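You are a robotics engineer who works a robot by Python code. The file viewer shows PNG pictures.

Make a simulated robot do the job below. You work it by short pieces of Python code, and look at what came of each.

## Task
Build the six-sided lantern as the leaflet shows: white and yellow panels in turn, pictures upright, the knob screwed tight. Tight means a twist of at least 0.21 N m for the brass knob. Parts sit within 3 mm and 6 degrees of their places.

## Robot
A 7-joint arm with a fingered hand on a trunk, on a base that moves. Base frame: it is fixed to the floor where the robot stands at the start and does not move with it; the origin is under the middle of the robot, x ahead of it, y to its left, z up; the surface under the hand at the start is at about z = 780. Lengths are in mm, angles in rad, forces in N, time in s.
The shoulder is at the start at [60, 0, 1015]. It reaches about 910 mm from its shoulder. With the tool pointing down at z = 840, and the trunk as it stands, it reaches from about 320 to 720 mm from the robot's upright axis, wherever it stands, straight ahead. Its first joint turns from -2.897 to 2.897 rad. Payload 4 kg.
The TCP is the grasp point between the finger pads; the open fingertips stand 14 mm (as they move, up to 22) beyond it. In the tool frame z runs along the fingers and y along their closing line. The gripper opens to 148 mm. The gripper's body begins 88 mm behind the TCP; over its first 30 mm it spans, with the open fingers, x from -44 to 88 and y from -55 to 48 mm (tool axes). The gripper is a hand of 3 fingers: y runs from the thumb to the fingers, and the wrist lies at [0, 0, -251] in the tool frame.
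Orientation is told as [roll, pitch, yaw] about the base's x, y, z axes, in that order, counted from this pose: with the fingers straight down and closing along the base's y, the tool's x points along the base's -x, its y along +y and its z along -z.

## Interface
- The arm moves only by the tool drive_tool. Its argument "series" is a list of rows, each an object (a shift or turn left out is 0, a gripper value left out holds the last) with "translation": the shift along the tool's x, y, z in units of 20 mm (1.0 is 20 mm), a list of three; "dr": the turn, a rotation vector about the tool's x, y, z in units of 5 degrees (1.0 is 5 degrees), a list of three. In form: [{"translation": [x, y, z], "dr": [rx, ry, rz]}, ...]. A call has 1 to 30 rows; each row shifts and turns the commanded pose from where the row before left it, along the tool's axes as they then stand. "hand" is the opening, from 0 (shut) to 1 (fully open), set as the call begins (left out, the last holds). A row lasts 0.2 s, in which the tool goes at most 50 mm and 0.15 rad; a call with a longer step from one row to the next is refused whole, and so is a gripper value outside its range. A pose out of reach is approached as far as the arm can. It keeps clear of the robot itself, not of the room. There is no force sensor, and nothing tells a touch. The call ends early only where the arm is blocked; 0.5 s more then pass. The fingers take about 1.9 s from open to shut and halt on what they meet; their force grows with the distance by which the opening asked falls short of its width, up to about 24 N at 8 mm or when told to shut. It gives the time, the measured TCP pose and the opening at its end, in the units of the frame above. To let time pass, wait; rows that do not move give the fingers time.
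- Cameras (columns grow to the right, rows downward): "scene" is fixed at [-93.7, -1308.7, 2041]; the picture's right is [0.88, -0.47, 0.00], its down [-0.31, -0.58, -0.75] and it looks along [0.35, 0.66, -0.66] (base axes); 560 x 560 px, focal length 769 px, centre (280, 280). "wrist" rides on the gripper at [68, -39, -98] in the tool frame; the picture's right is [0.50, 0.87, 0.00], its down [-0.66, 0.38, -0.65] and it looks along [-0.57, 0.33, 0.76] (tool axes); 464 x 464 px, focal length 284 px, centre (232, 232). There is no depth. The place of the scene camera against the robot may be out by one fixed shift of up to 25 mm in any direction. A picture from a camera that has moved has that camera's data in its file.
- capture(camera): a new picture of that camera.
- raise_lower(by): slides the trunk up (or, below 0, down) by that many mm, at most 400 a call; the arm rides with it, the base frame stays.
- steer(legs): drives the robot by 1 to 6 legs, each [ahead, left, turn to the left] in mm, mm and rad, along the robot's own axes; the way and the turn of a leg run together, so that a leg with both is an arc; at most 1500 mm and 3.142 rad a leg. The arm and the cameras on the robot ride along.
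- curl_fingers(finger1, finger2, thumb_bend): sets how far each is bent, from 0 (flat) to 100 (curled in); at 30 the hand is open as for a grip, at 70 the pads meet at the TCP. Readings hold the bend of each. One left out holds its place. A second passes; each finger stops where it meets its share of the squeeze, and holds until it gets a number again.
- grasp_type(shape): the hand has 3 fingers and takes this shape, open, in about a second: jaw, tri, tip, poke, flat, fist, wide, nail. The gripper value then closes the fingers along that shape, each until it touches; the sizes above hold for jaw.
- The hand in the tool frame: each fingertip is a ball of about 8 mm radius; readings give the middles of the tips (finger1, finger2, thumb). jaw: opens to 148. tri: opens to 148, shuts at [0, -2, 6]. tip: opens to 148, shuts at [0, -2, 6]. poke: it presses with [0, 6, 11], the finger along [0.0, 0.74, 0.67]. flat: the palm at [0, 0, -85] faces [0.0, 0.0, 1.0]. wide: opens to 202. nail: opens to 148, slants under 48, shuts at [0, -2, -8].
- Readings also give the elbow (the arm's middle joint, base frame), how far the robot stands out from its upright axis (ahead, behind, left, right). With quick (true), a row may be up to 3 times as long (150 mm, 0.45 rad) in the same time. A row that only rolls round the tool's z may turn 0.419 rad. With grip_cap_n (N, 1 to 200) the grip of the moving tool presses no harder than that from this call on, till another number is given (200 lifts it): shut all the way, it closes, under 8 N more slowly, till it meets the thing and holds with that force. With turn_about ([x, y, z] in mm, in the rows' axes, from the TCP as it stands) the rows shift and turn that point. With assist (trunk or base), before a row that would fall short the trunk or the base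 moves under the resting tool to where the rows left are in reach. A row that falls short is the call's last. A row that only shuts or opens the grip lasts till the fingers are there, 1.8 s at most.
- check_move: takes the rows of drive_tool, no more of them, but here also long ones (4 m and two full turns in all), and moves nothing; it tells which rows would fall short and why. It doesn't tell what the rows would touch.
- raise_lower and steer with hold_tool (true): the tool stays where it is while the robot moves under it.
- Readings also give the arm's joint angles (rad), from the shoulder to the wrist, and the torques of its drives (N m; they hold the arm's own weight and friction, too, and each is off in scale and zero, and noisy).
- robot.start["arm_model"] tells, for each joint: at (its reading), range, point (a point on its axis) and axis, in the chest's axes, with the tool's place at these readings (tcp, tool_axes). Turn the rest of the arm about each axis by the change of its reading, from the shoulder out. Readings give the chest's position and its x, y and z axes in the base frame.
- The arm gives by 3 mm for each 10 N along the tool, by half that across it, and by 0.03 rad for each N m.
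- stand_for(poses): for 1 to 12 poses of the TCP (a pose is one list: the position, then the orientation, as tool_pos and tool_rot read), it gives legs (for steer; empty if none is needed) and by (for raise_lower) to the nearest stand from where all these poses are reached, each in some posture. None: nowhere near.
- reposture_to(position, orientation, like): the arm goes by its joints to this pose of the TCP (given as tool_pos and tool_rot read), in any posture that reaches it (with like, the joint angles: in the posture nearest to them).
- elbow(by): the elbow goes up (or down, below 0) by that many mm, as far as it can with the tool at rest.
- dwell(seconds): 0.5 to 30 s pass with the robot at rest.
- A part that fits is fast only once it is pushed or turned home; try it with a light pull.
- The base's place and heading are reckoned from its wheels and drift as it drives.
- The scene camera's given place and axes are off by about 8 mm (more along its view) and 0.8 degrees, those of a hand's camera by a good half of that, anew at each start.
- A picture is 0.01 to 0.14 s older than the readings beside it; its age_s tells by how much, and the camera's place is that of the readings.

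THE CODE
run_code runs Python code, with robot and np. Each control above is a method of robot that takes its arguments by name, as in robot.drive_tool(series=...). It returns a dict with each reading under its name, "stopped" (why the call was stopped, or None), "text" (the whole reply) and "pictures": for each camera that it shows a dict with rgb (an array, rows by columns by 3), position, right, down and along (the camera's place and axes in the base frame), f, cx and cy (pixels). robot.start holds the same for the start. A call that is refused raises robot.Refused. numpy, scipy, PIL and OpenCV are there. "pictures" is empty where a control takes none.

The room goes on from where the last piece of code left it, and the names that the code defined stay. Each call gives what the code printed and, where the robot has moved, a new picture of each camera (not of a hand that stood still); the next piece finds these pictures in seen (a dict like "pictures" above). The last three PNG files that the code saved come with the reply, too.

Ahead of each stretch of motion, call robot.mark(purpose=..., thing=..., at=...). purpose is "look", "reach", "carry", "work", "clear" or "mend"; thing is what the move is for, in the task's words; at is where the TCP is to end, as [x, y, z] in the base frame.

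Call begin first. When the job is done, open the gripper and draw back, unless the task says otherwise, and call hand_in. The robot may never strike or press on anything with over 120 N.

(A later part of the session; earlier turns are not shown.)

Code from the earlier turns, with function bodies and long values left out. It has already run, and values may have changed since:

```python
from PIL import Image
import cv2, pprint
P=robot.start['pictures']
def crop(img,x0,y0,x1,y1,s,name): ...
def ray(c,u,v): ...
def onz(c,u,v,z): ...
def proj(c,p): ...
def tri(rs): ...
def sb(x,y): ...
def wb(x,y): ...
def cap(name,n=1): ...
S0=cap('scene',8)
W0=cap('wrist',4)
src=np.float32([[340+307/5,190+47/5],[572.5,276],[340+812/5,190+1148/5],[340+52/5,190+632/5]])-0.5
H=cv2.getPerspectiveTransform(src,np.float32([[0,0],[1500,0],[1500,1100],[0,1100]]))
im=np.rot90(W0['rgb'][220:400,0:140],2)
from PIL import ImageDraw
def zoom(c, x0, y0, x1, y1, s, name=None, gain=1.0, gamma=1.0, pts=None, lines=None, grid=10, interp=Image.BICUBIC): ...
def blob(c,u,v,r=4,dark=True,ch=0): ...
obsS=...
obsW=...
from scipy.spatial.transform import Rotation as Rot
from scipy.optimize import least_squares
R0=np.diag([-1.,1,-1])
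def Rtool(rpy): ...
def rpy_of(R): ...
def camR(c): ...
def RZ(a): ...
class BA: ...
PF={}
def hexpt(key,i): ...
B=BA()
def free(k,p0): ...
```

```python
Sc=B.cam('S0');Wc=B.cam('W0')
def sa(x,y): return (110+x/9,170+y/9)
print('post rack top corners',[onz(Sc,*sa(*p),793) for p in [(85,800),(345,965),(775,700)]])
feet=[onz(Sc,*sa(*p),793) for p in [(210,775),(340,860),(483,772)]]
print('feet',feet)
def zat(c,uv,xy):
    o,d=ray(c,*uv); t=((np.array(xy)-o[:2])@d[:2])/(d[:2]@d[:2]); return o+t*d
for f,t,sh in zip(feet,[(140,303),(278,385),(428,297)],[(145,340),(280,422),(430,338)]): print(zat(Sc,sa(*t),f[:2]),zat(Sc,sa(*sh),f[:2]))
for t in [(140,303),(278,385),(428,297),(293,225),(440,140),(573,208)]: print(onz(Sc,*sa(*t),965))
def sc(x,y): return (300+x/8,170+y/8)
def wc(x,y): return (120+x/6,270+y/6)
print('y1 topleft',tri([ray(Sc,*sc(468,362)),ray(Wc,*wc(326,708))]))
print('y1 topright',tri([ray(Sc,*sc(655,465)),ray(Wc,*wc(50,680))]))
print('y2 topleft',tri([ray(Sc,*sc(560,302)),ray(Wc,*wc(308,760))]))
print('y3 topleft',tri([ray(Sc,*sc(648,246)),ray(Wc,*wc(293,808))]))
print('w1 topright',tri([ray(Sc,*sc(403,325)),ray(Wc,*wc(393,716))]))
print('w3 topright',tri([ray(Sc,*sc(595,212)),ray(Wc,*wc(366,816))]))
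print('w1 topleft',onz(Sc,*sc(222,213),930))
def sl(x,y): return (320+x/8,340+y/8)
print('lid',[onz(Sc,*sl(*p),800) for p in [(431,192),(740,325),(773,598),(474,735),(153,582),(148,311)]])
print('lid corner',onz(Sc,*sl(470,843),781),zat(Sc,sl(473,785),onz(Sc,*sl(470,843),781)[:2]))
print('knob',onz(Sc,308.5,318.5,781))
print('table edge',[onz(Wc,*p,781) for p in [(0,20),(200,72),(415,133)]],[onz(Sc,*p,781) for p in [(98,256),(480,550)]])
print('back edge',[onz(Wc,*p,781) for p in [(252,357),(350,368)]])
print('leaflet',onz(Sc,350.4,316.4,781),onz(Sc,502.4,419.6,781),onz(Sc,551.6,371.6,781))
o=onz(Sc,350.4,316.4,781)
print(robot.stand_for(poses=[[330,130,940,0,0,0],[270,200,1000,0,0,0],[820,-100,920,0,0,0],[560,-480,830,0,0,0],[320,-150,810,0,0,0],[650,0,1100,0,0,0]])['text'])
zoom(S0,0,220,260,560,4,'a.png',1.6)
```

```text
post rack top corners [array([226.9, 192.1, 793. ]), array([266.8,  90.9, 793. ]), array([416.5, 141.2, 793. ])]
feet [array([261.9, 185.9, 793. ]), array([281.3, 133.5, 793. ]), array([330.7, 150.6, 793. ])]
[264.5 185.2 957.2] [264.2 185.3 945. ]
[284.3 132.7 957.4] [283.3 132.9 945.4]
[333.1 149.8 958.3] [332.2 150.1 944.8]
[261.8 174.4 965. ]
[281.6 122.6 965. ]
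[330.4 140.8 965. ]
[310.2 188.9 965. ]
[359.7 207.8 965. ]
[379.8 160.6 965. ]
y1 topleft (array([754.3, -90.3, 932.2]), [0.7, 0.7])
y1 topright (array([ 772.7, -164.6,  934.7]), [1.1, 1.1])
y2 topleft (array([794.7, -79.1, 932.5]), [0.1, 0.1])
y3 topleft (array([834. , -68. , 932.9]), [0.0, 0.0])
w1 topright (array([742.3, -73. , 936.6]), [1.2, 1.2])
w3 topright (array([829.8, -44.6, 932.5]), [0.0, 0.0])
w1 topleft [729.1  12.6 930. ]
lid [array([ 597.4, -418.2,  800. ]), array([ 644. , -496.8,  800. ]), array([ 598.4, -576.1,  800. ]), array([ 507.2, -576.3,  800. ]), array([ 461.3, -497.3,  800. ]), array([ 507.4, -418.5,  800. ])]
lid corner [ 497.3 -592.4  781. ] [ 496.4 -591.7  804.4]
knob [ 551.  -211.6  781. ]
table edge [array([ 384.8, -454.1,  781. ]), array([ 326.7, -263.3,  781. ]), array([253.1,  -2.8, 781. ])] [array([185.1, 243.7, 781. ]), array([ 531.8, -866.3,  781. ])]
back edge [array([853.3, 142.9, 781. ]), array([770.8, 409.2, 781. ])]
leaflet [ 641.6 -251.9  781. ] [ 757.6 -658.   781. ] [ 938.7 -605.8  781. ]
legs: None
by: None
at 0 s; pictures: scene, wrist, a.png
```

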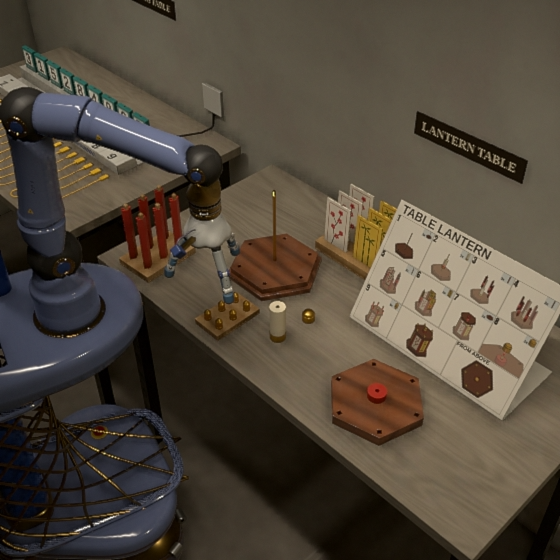

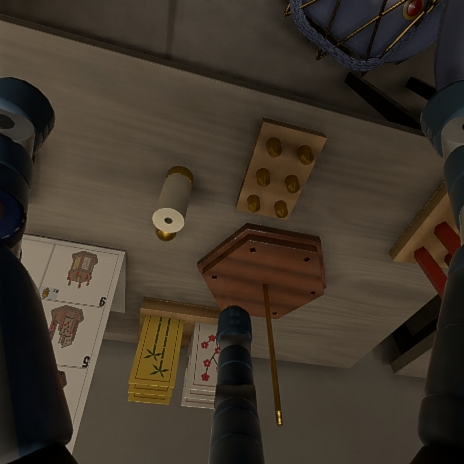

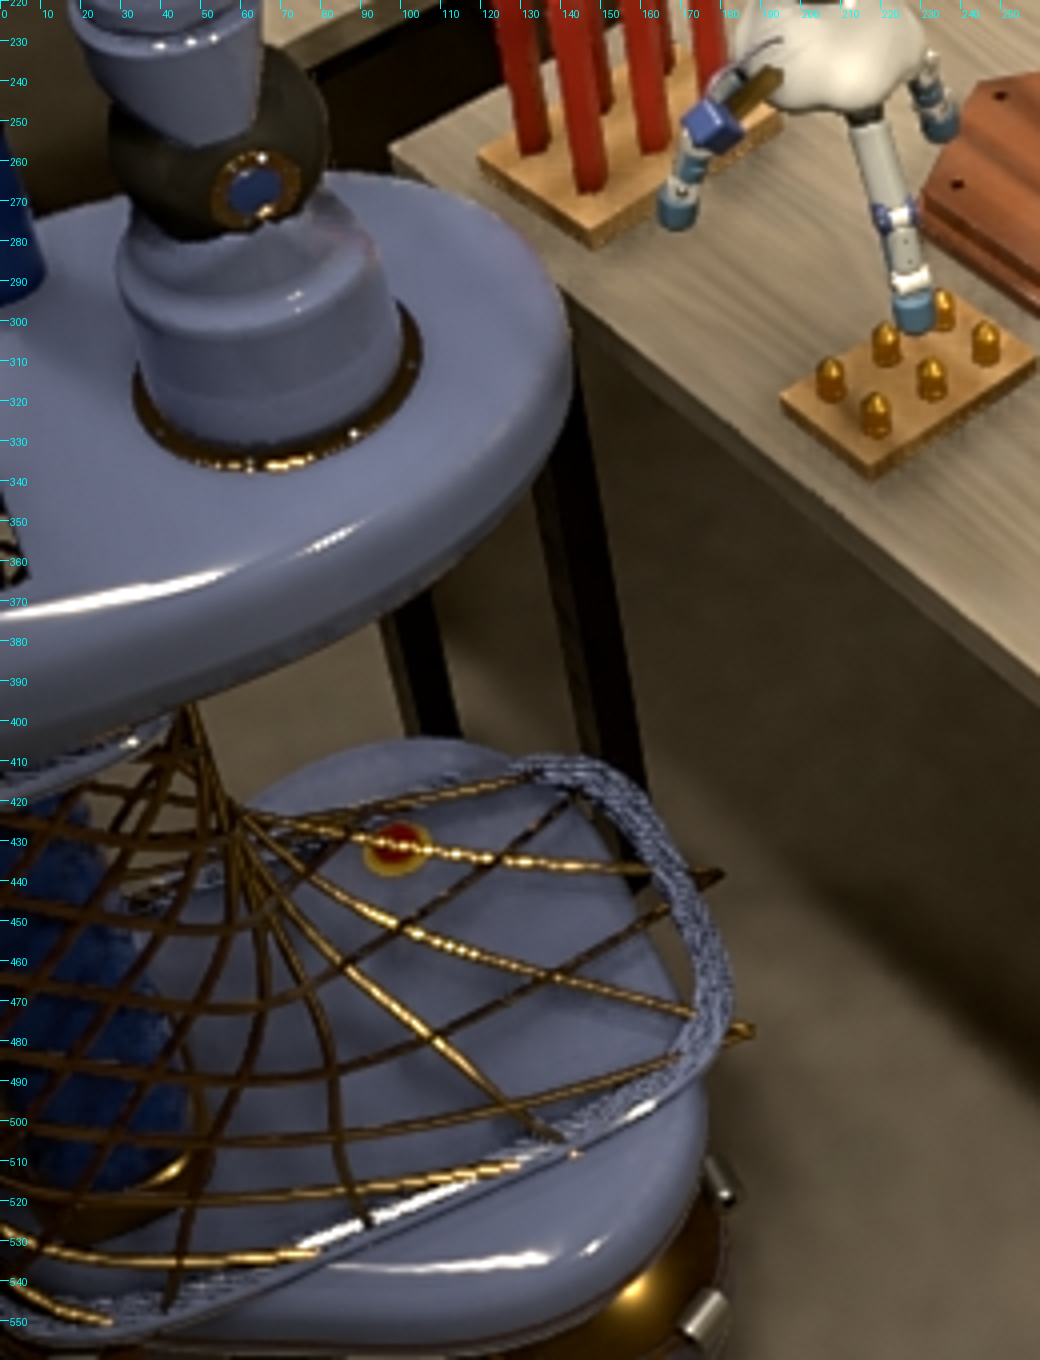

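```python
from scipy.spatial.transform import Slerp
import time
class St: pass
st=St(); st.p=np.array(robot.start['tool_pos']); st.R=Rtool([0,0,0]); st.last=robot.start; st.log=[]
def Ry_(yaw_deg): return Rtool([0,0,np.radians(yaw_deg)])
def ang(Ra,Rb): return np.linalg.norm(Rot.from_matrix(Ra.T@Rb).as_rotvec())
def plan(wps,v=40,w=0.13,blend=25,p0=None,R0_=None,ease=True):
    """wps: list of (p,R[,v]); returns list of poses, one for each row"""
    Ps=[np.array(st.p if p0 is None else p0,float)];Rs=[st.R if R0_ is None else R0_];Vs=[]
    for x in wps:
        Ps.append(np.array(x[0],float));Rs.append(Rs[-1] if x[1] is None else x[1]);Vs.append(x[2] if len(x)>2 else v)
    dur=[max(np.linalg.norm(Ps[i+1]-Ps[i])/Vs[i],ang(Rs[i],Rs[i+1])/w,1e-3) for i in range(len(Vs))]
    T=np.r_[0,np.cumsum(dur)]; sl=Slerp(T,Rot.from_matrix(Rs)); Pa=np.array(Ps)
    # box filter in time rounds corners and eases the ends
    h=0.75 if ease else 0.0
    n=max(1,int(np.ceil(T[-1]+2*h-1e-6))); ts=np.linspace(-h,T[-1]+h,n+1)[1:]
    out=[]
    for t in ts:
        tt=np.clip(t+np.linspace(-h,h,9),0,T[-1])
        p=np.array([np.interp(tt,T,Pa[:,k]).mean() for k in range(3)]); R=sl(tt).mean().as_matrix()
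        out.append((p,R))
    return out
def rows_of(poses,p0=None,R0_=None):
    p=st.p if p0 is None else p0; R=st.R if R0_ is None else R0_; rows=[]
    for q,Q in poses:
        rows.append({'translation':(R.T@(q-p)/20).tolist(),'dr':(Rot.from_matrix(R.T@Q).as_rotvec()/np.radians(5)).tolist()}); p,R=q,Q
    return rows
def rep(r):
    st.last=r; st.log.append({k:v for k,v in r.items() if k not in('pictures','text')})
    pm=np.array(r['tool_pos']);Rm=Rtool(r['tool_rot'])
    print('t',r['time_s'],'pos',r['tool_pos'],'rot',r['tool_rot'],'err',(pm-st.p).round(1),'deg',np.degrees(Rot.from_matrix(Rm@st.R.T).as_rotvec()).round(2).tolist(),'w',r['gripper_width'],'stopped',r['stopped'])
    print('   q',r['joint angles'],'tq',r['joint torques'],'chestz',r['chest position'][2])
def run(poses,**kw):
    for i in range(0,len(poses),30):
        ch=poses[i:i+30]; r=robot.drive_tool(series=rows_of(ch),**kw); st.p,st.R=ch[-1]; kw.pop('hand',None)
        if r['stopped']: rep(r); print(r['text']); return r
    rep(r); return r
def go(wps,v=40,w=0.13,ease=True,**kw): return run(plan(wps,v,w,ease=ease),**kw)
def chk(wps,p0=None,R0_=None):
    poses=[(np.array(x[0],float),x[1]) for x in wps]
    print(robot.check_move(series=rows_of(poses,p0,R0_))['text'])
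def hold(n,**kw): return run([(st.p,st.R)]*n,**kw)
Ra=Ry_(-90)
Rt=Rot.from_rotvec([0,np.radians(-30),0]).as_matrix()@Ra
print(Rt)
chk([([460,-229,930],Ra),([460,-229,872],Ra),([470,-200,1125],Ra),([563,-19,1125],Ra),([563,-19,950],Ra),([563,-19,935],Rt),([563,-19,905],Rt),([480,0,1050],Ra),([282,133,1020],Ra),([282,133,930],Ra)])
print(zat(Sc,(69.5,313),(60,0)))
import inspect
try: print(inspect.signature(robot.drive_tool),robot.drive_tool.__doc__)
except Exception as e: print(e)
```

```text
[[-0.   0.9  0.5]
 [ 1.   0.   0. ]
 [-0.   0.5 -0.9]]
every row is in reach
fingertips at the last pose, as now bent (base frame): [[323.0, 204.0, 924.0], [323.0, 62.0, 924.0], [200.0, 133.0, 924.0]]
[ 51.3   1.  845.2]
(**given) None
at 0 s; pictures: scene, wrist
```

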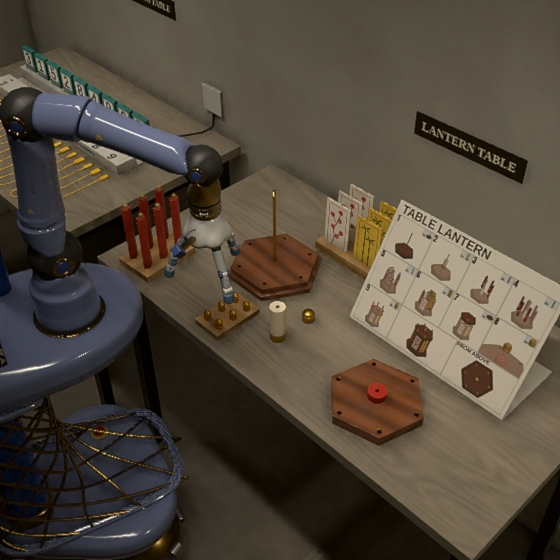

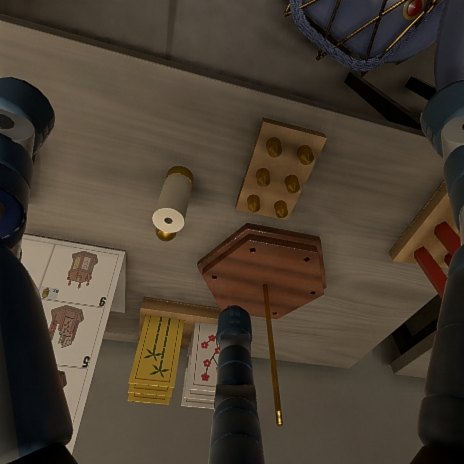

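```python
V={}
def snap(name,n=3,scene=False,epoch=None):
    c=cap('wrist',n); c['tool']=(np.array(st.last['tool_pos']),Rtool(st.last['tool_rot'])); c['read']=st.log[-1] if st.log else None; c['cmd']=(st.p.copy(),st.R.copy()); V[name]=c
    if scene: V['s'+name]=cap('scene',6)
    return c
robot.mark(purpose='reach',thing='candle',at=[460,-229,872])
go([([425,-229,985],Ry_(-55))])
c=snap('a1');B.view('a1',c)
go([([460,-229,915],Ry_(-90))],hand=0.6)
c=snap('a2',scene=True);B.view('a2',c)
print(st.last['fingertips'])
for n in('a1','a2'):
    C=B.cam(n); zoom(V[n],0,0,464,464,2,n+'.png',1.6,pts=[proj(C,B.pt(k)) for k in ['h%d'%i for i in range(6)]+['ctop','rodtop','fb0','fb1','fb2']],grid=50)
```

```text
t 2.3 pos [424.2, -229.0, 986.0] rot [-0.003, 0.0, -0.956] err [-0.8  0.   1. ] deg [-0.1, 0.14, 0.23] w 148.0 stopped None
   q [-0.084, 0.337, -0.798, 1.728, 0.255, 1.187, -1.395] tq [-0.14, -10.38, -1.6, -5.83, 0.0, 0.01, 0.06] chestz 1014.5
t 4.1 pos [460.3, -227.8, 913.6] rot [0.0, 0.002, -1.574] err [ 0.3  1.2 -1.4] deg [0.11, -0.0, -0.18] w 89.1 stopped None
   q [-0.106, 0.553, -0.846, 1.723, 0.466, 1.08, -0.89] tq [-0.15, -12.66, -2.9, -5.21, 0.01, 0.01, 0.05] chestz 1014.9
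[[44.9, 26.1, 6.4], [-45.1, 26.6, 6.1], [0.7, -52.7, 5.8]]
at 4 s; pictures: scene, wrist, a1.png, a2.png
```

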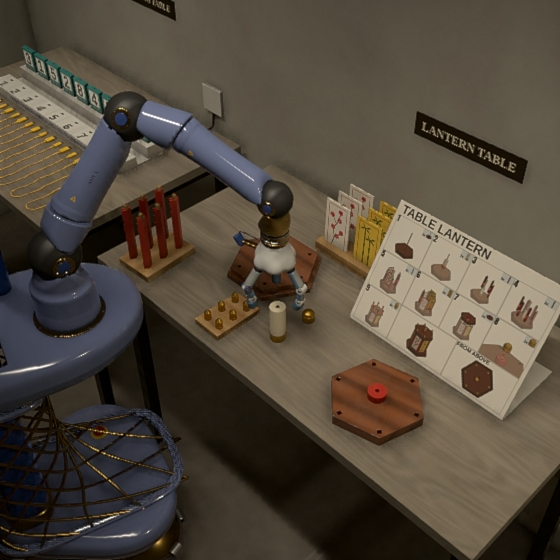

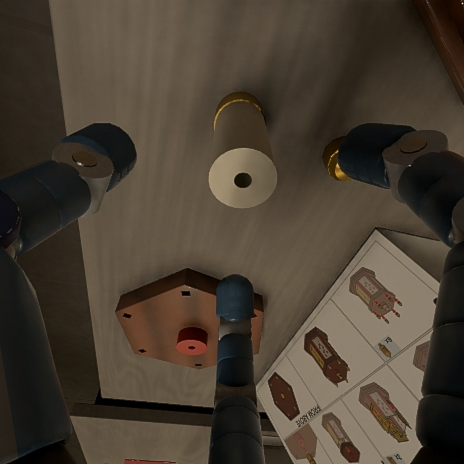

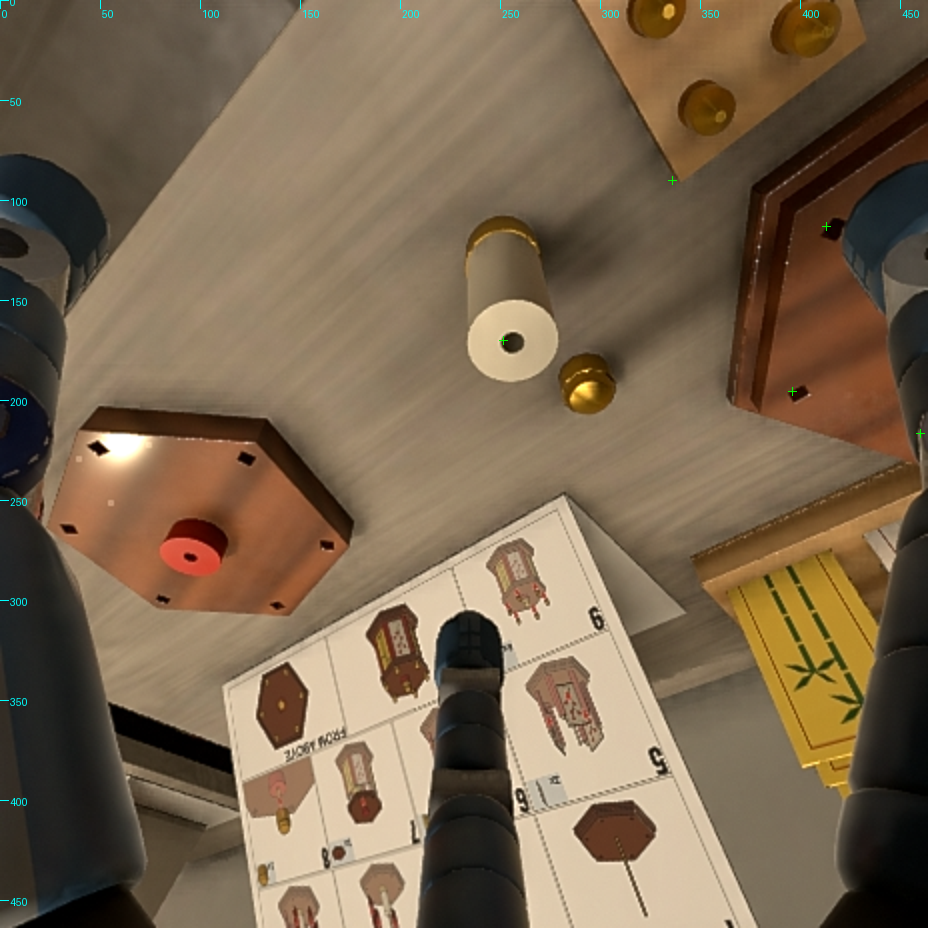

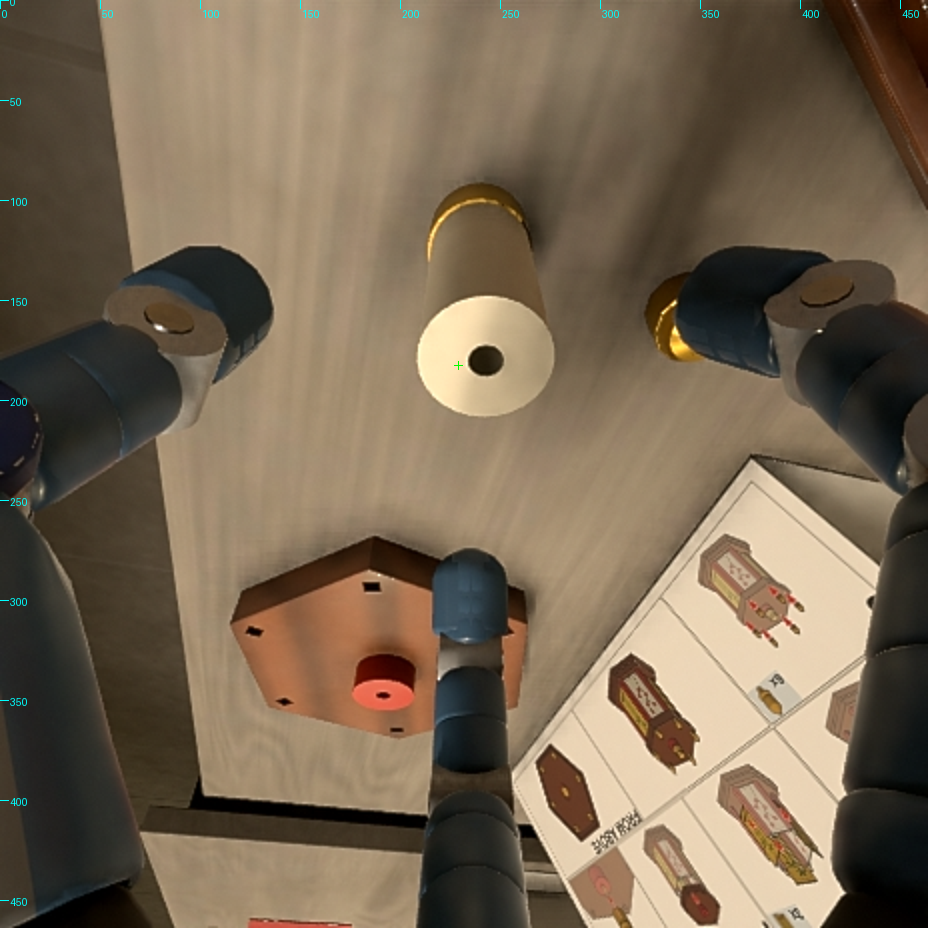

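```python
def ell(c,u,v,r,thr=None,dark=True,ch=0):
    a=c['rgbf'][:,:,ch]; R=int(r)+3; i,j=int(v),int(u); w=a[i-R:i+R+1,j-R:j+R+1]
    w=cv2.resize(w,None,fx=8,fy=8,interpolation=cv2.INTER_CUBIC)
    Y,X=np.mgrid[:w.shape[0],:w.shape[1]]; X=(X+.5)/8+j-R; Y=(Y+.5)/8+i-R; D=np.hypot(X-u,Y-v)
    bg=np.median(w[(D>r)&(D<r+2)]); fg=np.percentile(w[D<r],5 if dark else 95)
    t=thr if thr is not None else bg+(fg-bg)*0.4
    m=((w<t) if dark else (w>t))&(D<r+1)
    n,lab,stt,cen=cv2.connectedComponentsWithStats(m.astype(np.uint8)); k=1+np.argmax(stt[1:,4]); m=lab==k
    return (round(float(X[m].mean()),2),round(float(Y[m].mean()),2))
B.add('lid',[552,-497,804,91,0]);B.add('lboss',[552,-497,822])
for i,p in enumerate([(740,325),(431,192),(148,311),(153,582),(474,735),(773,598)]): B.see('S0','l%d'%i,blob(S0,*sl(*p),3),.3 if i!=2 else .6)
B.see('S0','lboss',blob(S0,*sl(457,404),3),.3)
a1,a2=V['a1'],V['a2']
for i,p in {2:(246,458),3:(98,447),4:(68,528),5:(163,599),0:(278,605),1:(327,545)}.items(): B.see('a1','l%d'%i,ell(a1,p[0]/2,p[1]/2,6),.3)
B.see('a1','lboss',ell(a1,95,278.5,5),.4)
for i,p in {2:(372,586),3:(254,631),4:(284,701),5:(396,730)}.items(): B.see('a2','l%d'%i,ell(a2,p[0]/2,p[1]/2,6 if i<4 else 4),.3)
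B.see('a2','lboss',ell(a2,192,347.5,4),.4)
B.see('a1','h1',ell(a1,399,196.7,7),.3);B.see('a1','ctop',ell(a1,256,171,8),.3);B.see('a2','ctop',ell(a2,243,180,11),.3)
B.see('a1','fb2',(340,90.7),.7)
B.solve();B.show('W','S','base','lid','lboss','rodz','candle','tz','v_W0','v_a1','v_a2')
def circ(p,r,n=48): 
    t=np.linspace(0,2*np.pi,n+1); return np.array(p)+np.c_[r*np.cos(t),r*np.sin(t),0*t]
C=B.cam('a2');cd=B.val['candle']
zoom(a2,190,80,300,220,8,'a.png',1.5,lines=[proj(C,circ(cd,18)),proj(C,circ(cd,4.5)),proj(C,circ([cd[0],cd[1],B.val['tz'][0]],19))])
```

```text
rms 0.19 bad: []
W [-1.3533, 1.2035, 5.4346, 0.0002, -0.0035, -0.001] +- [1.0232, 1.6705, 2.6655, 0.0019, 0.0043, 0.0048]
S [-2.6556, 6.0298, -29.9991, -0.004, -0.0023, 0.0029] +- [8.0526, 5.2071, 13.4552, 0.0027, 0.005, 0.0047]
base [570.0045, -17.9096, 811.8859, 91.1342, -2.3307] +- [2.3942, 2.5303, 2.4622, 0.7661, 0.0065]
lid [555.4586, -502.9375, 804.2111, 91.2298, 0.0013] +- [1.7761, 2.2824, 2.2558, 0.7723, 0.0063]
lboss [555.524, -502.5386, 823.0309] +- [1.8075, 2.3364, 2.2786]
rodz [1023.3851] +- [2.6063]
candle [466.3793, -229.4833, 874.4471] +- [0.828, 0.7973, 2.2169]
tz [780.566] +- [1.9077]
v_W0 [0.0396, -0.0648, -0.0173, -0.0004, -0.0001, -0.0007] +- [0.2966, 0.2972, 0.2933, 0.0013, 0.0013, 0.0013]
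v_a1 [0.0299, 0.2023, 0.0436, 0.0001, -0.0008, 0.0009] +- [0.2746, 0.2915, 0.2854, 0.0013, 0.0012, 0.0012]
v_a2 [-0.0663, -0.125, -0.0419, 0.0004, 0.0004, -0.0003] +- [0.2907, 0.2983, 0.2946, 0.0013, 0.0014, 0.0012]
at 4 s; pictures: a.png
```

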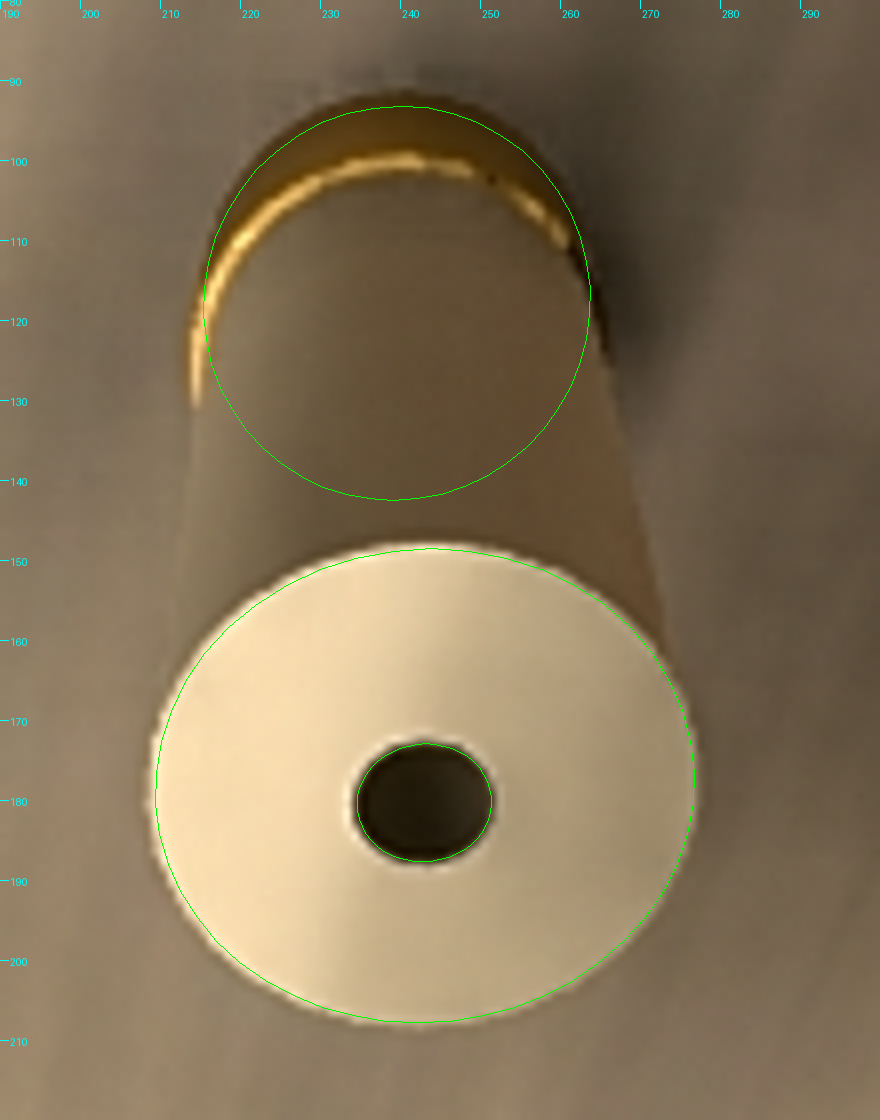

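```python
robot.mark(purpose='reach',thing='candle',at=[466.4,-229.5,866])
go([([466.4,-229.8,895],Ra),([466.4,-229.8,866],Ra,20)],hand=0.38)
c=snap('a3');B.view('a3',c)
B.see('a3','ctop',ell(c,*proj(B.cam('a3'),B.val['candle']),16),.3);B.solve();B.show('W','candle','tz')
```

```text
t 5.4 pos [466.9, -228.0, 865.9] rot [0.0, 0.002, -1.572] err [ 0.5  1.8 -0.1] deg [0.11, -0.0, -0.07] w 53.3 stopped None
   q [-0.079, 0.641, -0.808, 1.756, 0.548, 0.988, -0.944] tq [-0.55, -13.46, -3.3, -4.82, -0.08, 0.03, 0.1] chestz 1014.4
rms 0.19 bad: []
W [-1.0559, 1.662, 4.0879, 0.0002, -0.0033, -0.0011] +- [0.9534, 1.5879, 2.228, 0.0019, 0.0043, 0.0047]
candle [466.7483, -229.2012, 874.4969] +- [0.7271, 0.7173, 2.1886]
tz [780.29] +- [1.8628]
at 5 s; pictures: scene, wrist
```

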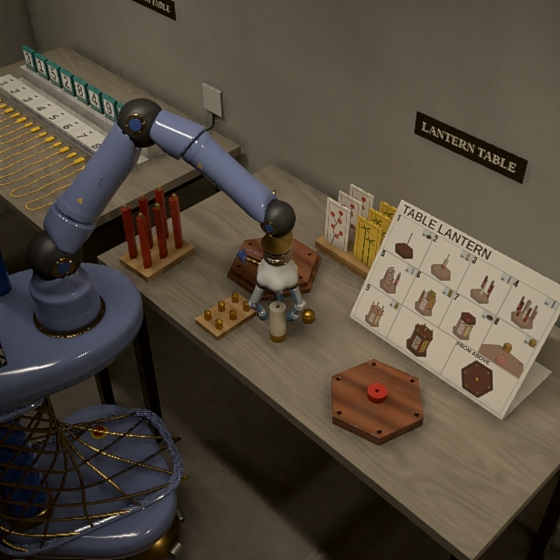

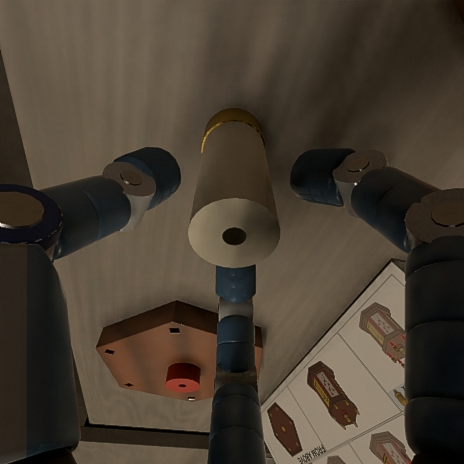

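```python
for i,p in {2:(174,330.5),3:(109.5,351.5),4:(128.5,384.5)}.items(): B.see('a3','l%d'%i,ell(V['a3'],*p,6),.35)
B.see('a3','lboss',ell(V['a3'],181.5,386,4),.5)
r=hold(1,hand=0.0,grip_cap_n=8)
print(r['fingertips'],r['bend'])
c=snap('a4');B.view('a4',c)
uv=ell(c,*proj(B.cam('a4'),B.val['candle']),16);print(uv,proj(B.cam('a4'),B.val['candle']))
```

```text
t 6.9 pos [466.9, -228.1, 865.7] rot [0.0, 0.002, -1.572] err [ 0.5  1.7 -0.3] deg [0.11, -0.0, -0.07] w 32.8 stopped None
   q [-0.079, 0.641, -0.808, 1.758, 0.548, 0.986, -0.944] tq [-0.32, -13.29, -3.39, -5.31, -0.02, 0.07, 0.08] chestz 1014.4
[[18.5, 11.5, 6.1], [-19.8, 10.9, 6.5], [-0.2, -25.1, 4.5]] [63.0, 62.0, 60.0]
(232.44, 235.73) [236.6 236.2]
at 7 s; pictures: scene, wrist
```

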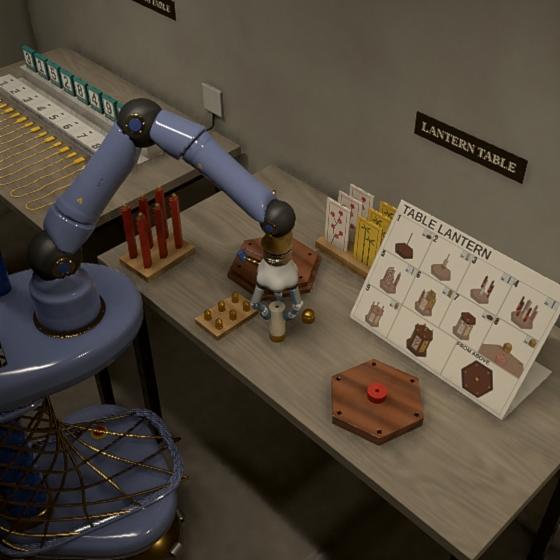

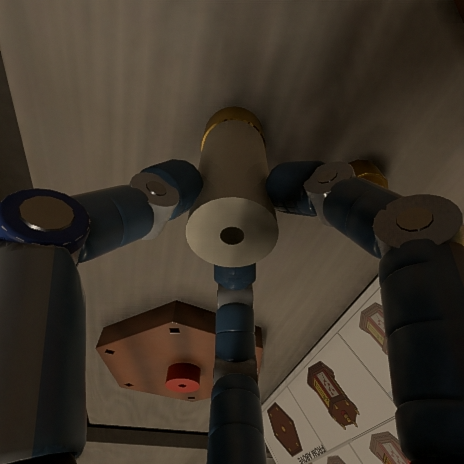

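```python
robot.mark(purpose='carry',thing='candle',at=[570,-18,897])
go([([466.4,-229.8,900],Ra,20),([490,-170,1090],Ra),([556,-42,1140],Ra)],v=45)
c=snap('b1',scene=True);B.view('b1',c)
C=B.cam('b1'); zoom(c,0,0,464,464,2,'a.png',1.6,pts=[proj(C,B.pt(k)) for k in ['h%d'%i for i in range(6)]+['rodtop','fb0','fb1','fb2']],grid=50)
zoom(V['sb1'],220,90,330,230,8,'b.png',1.4,pts=[proj(B.cam('S0'),B.pt('rodtop'))])
print(st.last['fingertips'])
```

```text
t 9.8 pos [556.8, -40.2, 1140.2] rot [-0.003, -0.005, -1.571] err [0.8 1.8 0.2] deg [-0.29, 0.17, -0.01] w 33.2 stopped None
   q [-0.344, 0.578, -0.866, 0.915, 0.438, 1.805, -0.325] tq [0.0, -14.53, -2.3, -5.46, 0.06, 0.02, 0.05] chestz 1014.6
[[18.5, 11.5, 6.1], [-19.8, 10.9, 6.5], [0.0, -24.7, 5.1]]
at 10 s; pictures: scene, wrist, a.png, b.png
```

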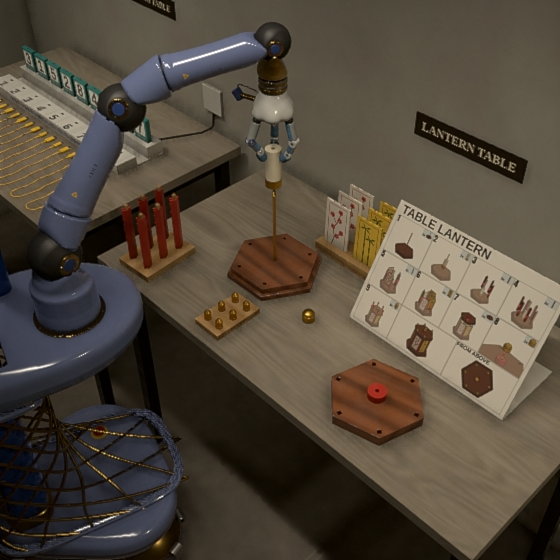

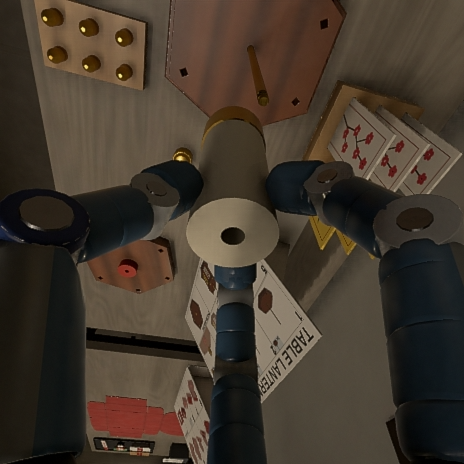

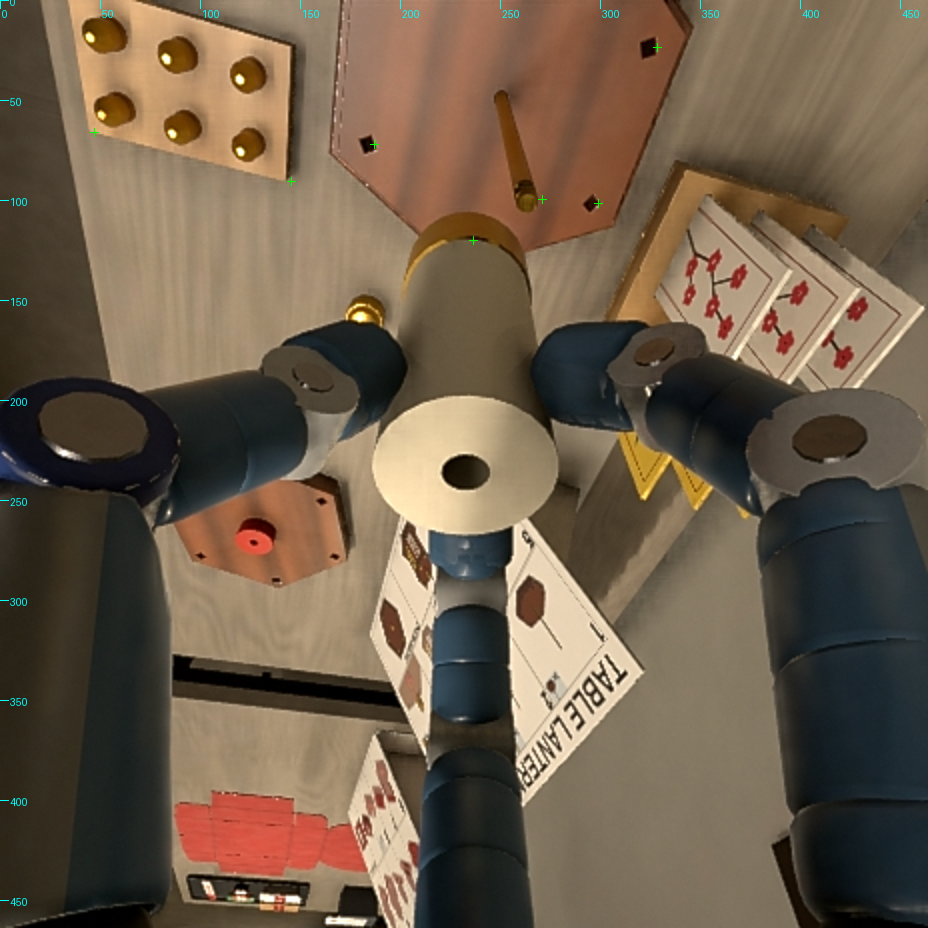

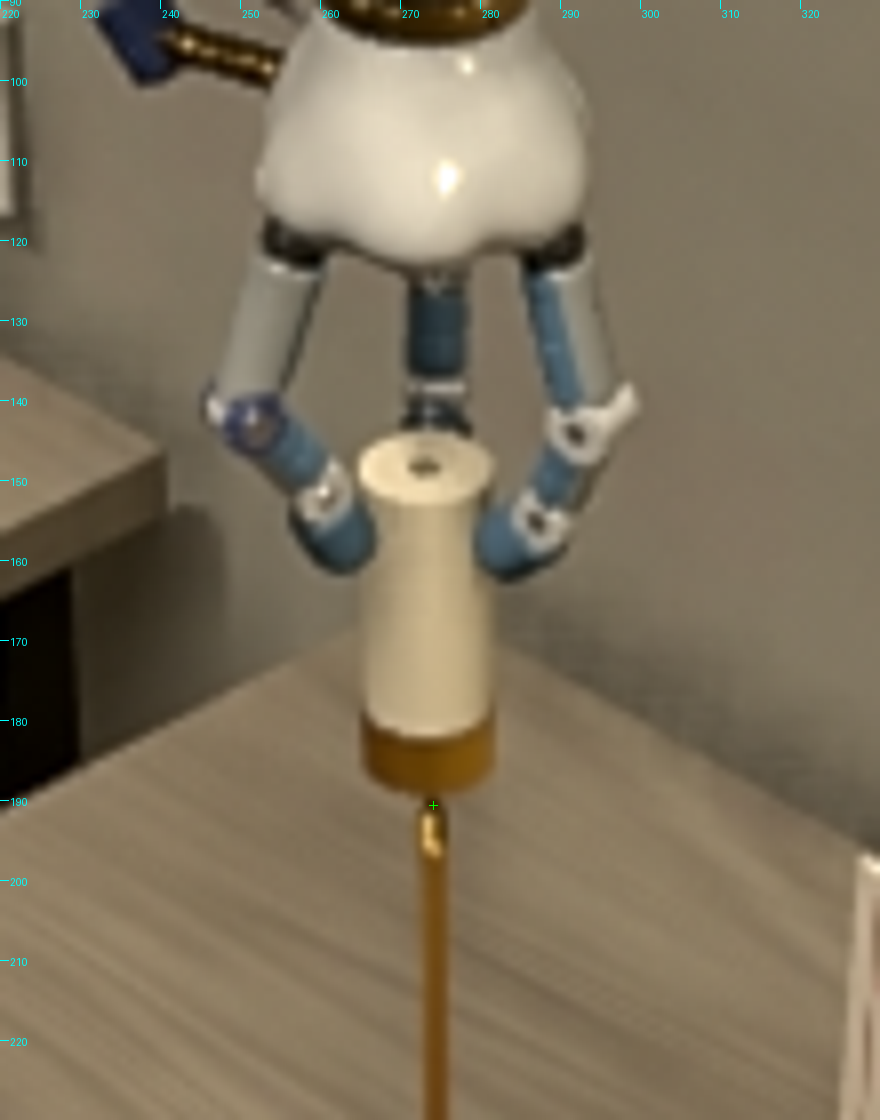

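```python
ps=[];Rs=[]
for n in('a1','a2','a3','a4','b1'):
    p,R=V[n]['tool']; ps.append(R.T@(V[n]['position']-p)); Rs.append(R.T@camR(V[n])); print(n,ps[-1].round(2),Rot.from_matrix(Rs[-1]).as_rotvec().round(4).tolist())
CT_p=np.mean(ps,0);CT_R=Rot.from_matrix(Rs).mean().as_matrix()
def toolpose(name,val=None):
    val=val or B.val; v=B.views[name]; e=val['v_'+name]
    R=v['R']@CT_R.T; p=v['p']+e[:3]; R=Rot.from_rotvec(e[3:]).as_matrix()@R; p=p-R@CT_p
    if v['epoch']:
        e=val['E%d'%v['epoch']]; Z=RZ(e[2]); p=Z@p+[e[0],e[1],0]; R=Z@R
    return p,R
def held(key,view):
    k=key+'@'+view
    def f(v):
        p,R=toolpose(view,v); return p+R@v[key]
    PF[k]=f; return k
b1=V['b1']
zoom(b1,230,35,290,135,10,'a.png',1.8)
zoom(b1,180,95,290,275,6,'b.png',1.8)
zoom(V['sb1'],255,135,290,200,16,'c.png',1.3)
```

```text
a1 [ 67.6 -39.6 -96.6] [-0.6456, -0.3721, 1.0014]
a2 [ 67.9 -39.2 -97.8] [-0.6451, -0.3686, 0.9981]
a3 [ 68.1 -40.9 -97. ] [-0.6443, -0.3708, 0.9995]
a4 [ 68.2 -40.9 -97. ] [-0.6444, -0.371, 0.9994]
b1 [ 66.7 -40.3 -98. ] [-0.6456, -0.3693, 1.0015]
at 10 s; pictures: a.png, b.png, c.png
```

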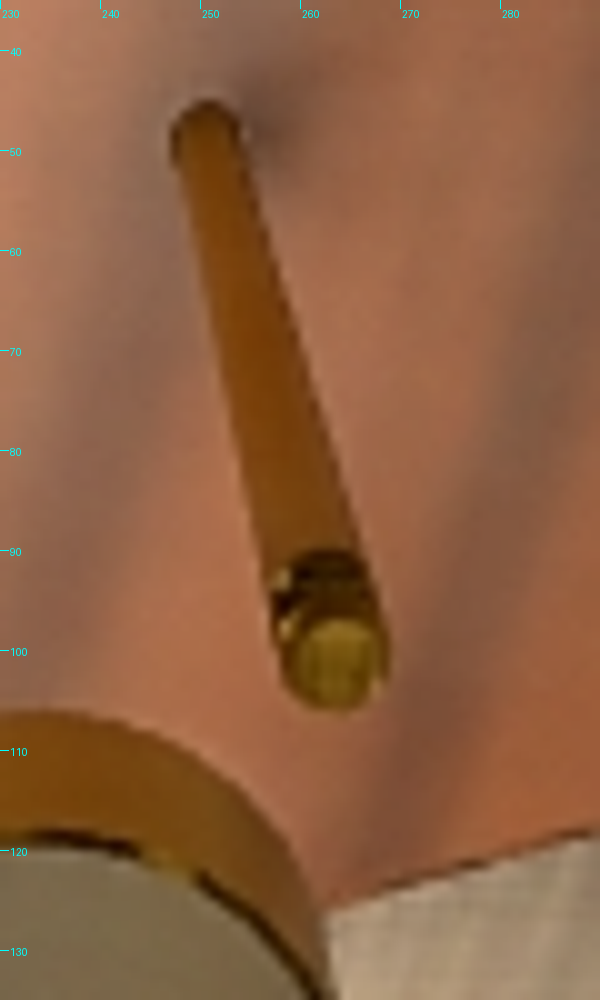

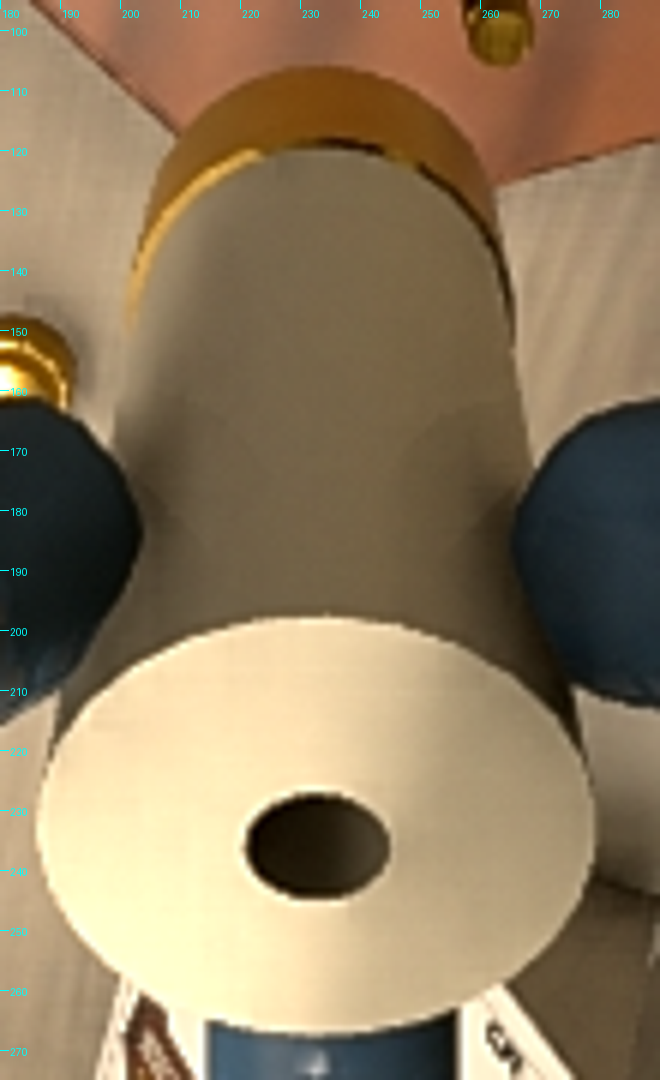

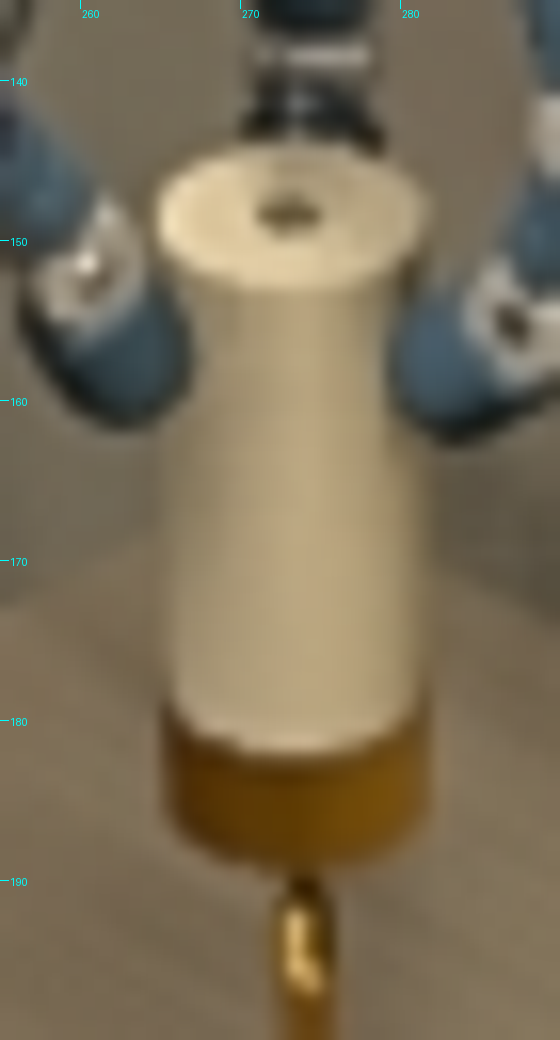

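```python
print(seen['wrist']['position'],b1['position'])
CT_p=np.array([68.0,-39.3,-97.6]); al=np.array([-0.6544*np.cos(np.pi/6),0.6544*.5,0.7561]);al/=np.linalg.norm(al); rt=np.array([.5,np.cos(np.pi/6),0]); 
print(Rot.from_matrix(CT_R).as_rotvec().round(4).tolist()); CT_R=np.c_[rt,np.cross(al,rt),al]; print(Rot.from_matrix(CT_R).as_rotvec().round(4).tolist())
def addview(name,epoch=0):
    c=V[name]; p,R=c['tool']; Rc=camR(c)@CT_R.T; pc=c['position']-Rc@CT_p
    Rm=Rot.from_matrix([R,Rc]).mean().as_matrix(); pm=(p+pc)/2
    c['toolm']=(pm,Rm)
    B.views[name]=dict(c=c,kind='W',R=Rm@CT_R,p=pm+Rm@CT_p,epoch=epoch); B.add('v_'+name,np.zeros(6),[.4,.4,.4,.0016,.0016,.0016])
W0['tool']=(np.array(robot.start['tool_pos']),Rtool(robot.start['tool_rot']));V['W0']=W0
for n in('W0','a1','a2','a3','a4','b1'): addview(n)
for k,p in {'h0':(184,72),'h1':(0,0),'h2':(295.5,101.5),'h3':(324.5,23.7)}.items():
    if k!='h1': B.see('b1',k,ell(b1,*p,7),.3)
for i,p in {3:(0,0),4:(100.5,278),5:(138,290),0:(167,278),1:(160.7,250.5)}.items():
    if i!=3: B.see('b1','l%d'%i,ell(b1,*p,3.5),.4)
B.see('b1','lboss',ell(b1,127,271.3,3),.5)
B.see('b1','rodtop',(263.3,101.4),.4);PF['rodbot']=lambda v:v['base'][:3];B.see('b1','rodbot',(250.6,48.6),.5)
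B.see('b1','fb0',(46.5,66),1);B.see('b1','fb2',(143.7,89.8),.7)
B.add('hc',[0,0,-8]);uv=ell(b1,233,236,15);B.see('b1',held('hc','b1'),uv,.3);B.see('S0',held('hc','b1'),blob(V['sb1'],273,148.3,3),.3)
B.see('a4',held('hc','a4'),(232.44,235.73),1)
B.extra=[lambda v,C:(v['hc'][:2]-[-0.5,-1.5])/1.0, lambda v,C:(B.pt('hc@a4',v)[2]-v['candle'][2])/0.3]
B.solve();B.show('W','S','base','lid','rodz','candle','tz','hc','v_b1')
```

```text
[ 516.8   27.  1238. ] [ 516.8   27.  1238. ]
[-0.645, -0.3704, 1.0]
[-0.6459, -0.3729, 1.0008]
rms 0.22 bad: []
W [-1.6414, -0.1781, 8.7378, -0.0006, -0.0009, -0.0032] +- [0.6678, 1.5634, 1.9588, 0.0014, 0.0022, 0.0025]
S [1.0052, 11.6237, -4.5802, -0.0014, -0.005, 0.0002] +- [5.2114, 4.4922, 4.5099, 0.0024, 0.0031, 0.0021]
base [567.1626, -20.3892, 813.3135, 89.9173, -2.3277] +- [0.8976, 0.7496, 2.3234, 0.2268, 0.0032]
lid [554.4005, -498.6146, 805.2696, 89.9617, 0.0034] +- [0.8892, 0.9965, 2.3155, 0.2835, 0.0033]
rodz [1022.0893] +- [2.4231]
candle [466.1825, -229.1274, 873.9799] +- [0.5453, 0.4945, 2.3011]
tz [781.3273] +- [1.9984]
hc [-0.7072, -1.1976, -9.0847] +- [0.5703, 0.5822, 2.3404]
v_b1 [0.0908, 0.1565, -0.0939, -0.0001, -0.0004, -0.0] +- [0.3865, 0.3893, 0.377, 0.0011, 0.0013, 0.0011]
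at 10 s; pictures: none, as the robot has not moved
```

```python
B.extra+= [lambda v,C:(v['base'][3]-90)/.15,lambda v,C:(v['lid'][3]-90)/.15]
B.solve()
p,R=toolpose('b1');hc=B.val['hc'];L=B.val['candle'][2]-B.val['tz'][0];print(L,hc)
def tc(q): return p+q@R.T
ln=lambda C:[proj(C,tc(circ(hc,18))),proj(C,tc(circ(hc+[0,0,L],19))),proj(C,tc(circ(hc+[0,0,L-14],19)))]
zoom(b1,180,95,290,275,6,'b.png',1.8,lines=ln(B.cam('b1')))
zoom(V['sb1'],255,135,290,200,16,'c.png',1.3,lines=ln(B.cam('S0')))
C=B.cam('a2');cd=B.val['candle']
zoom(a2,190,80,300,220,8,'a.png',1.5,lines=[proj(C,circ(cd,18)),proj(C,circ(cd-[0,0,L-14],19)),proj(C,circ([cd[0],cd[1],B.val['tz'][0]],19))])
```

```text
rms 0.22 bad: []
92.69089901045834 [-0.7 -1.2 -9.1]
at 10 s; pictures: b.png, c.png, a.png
```

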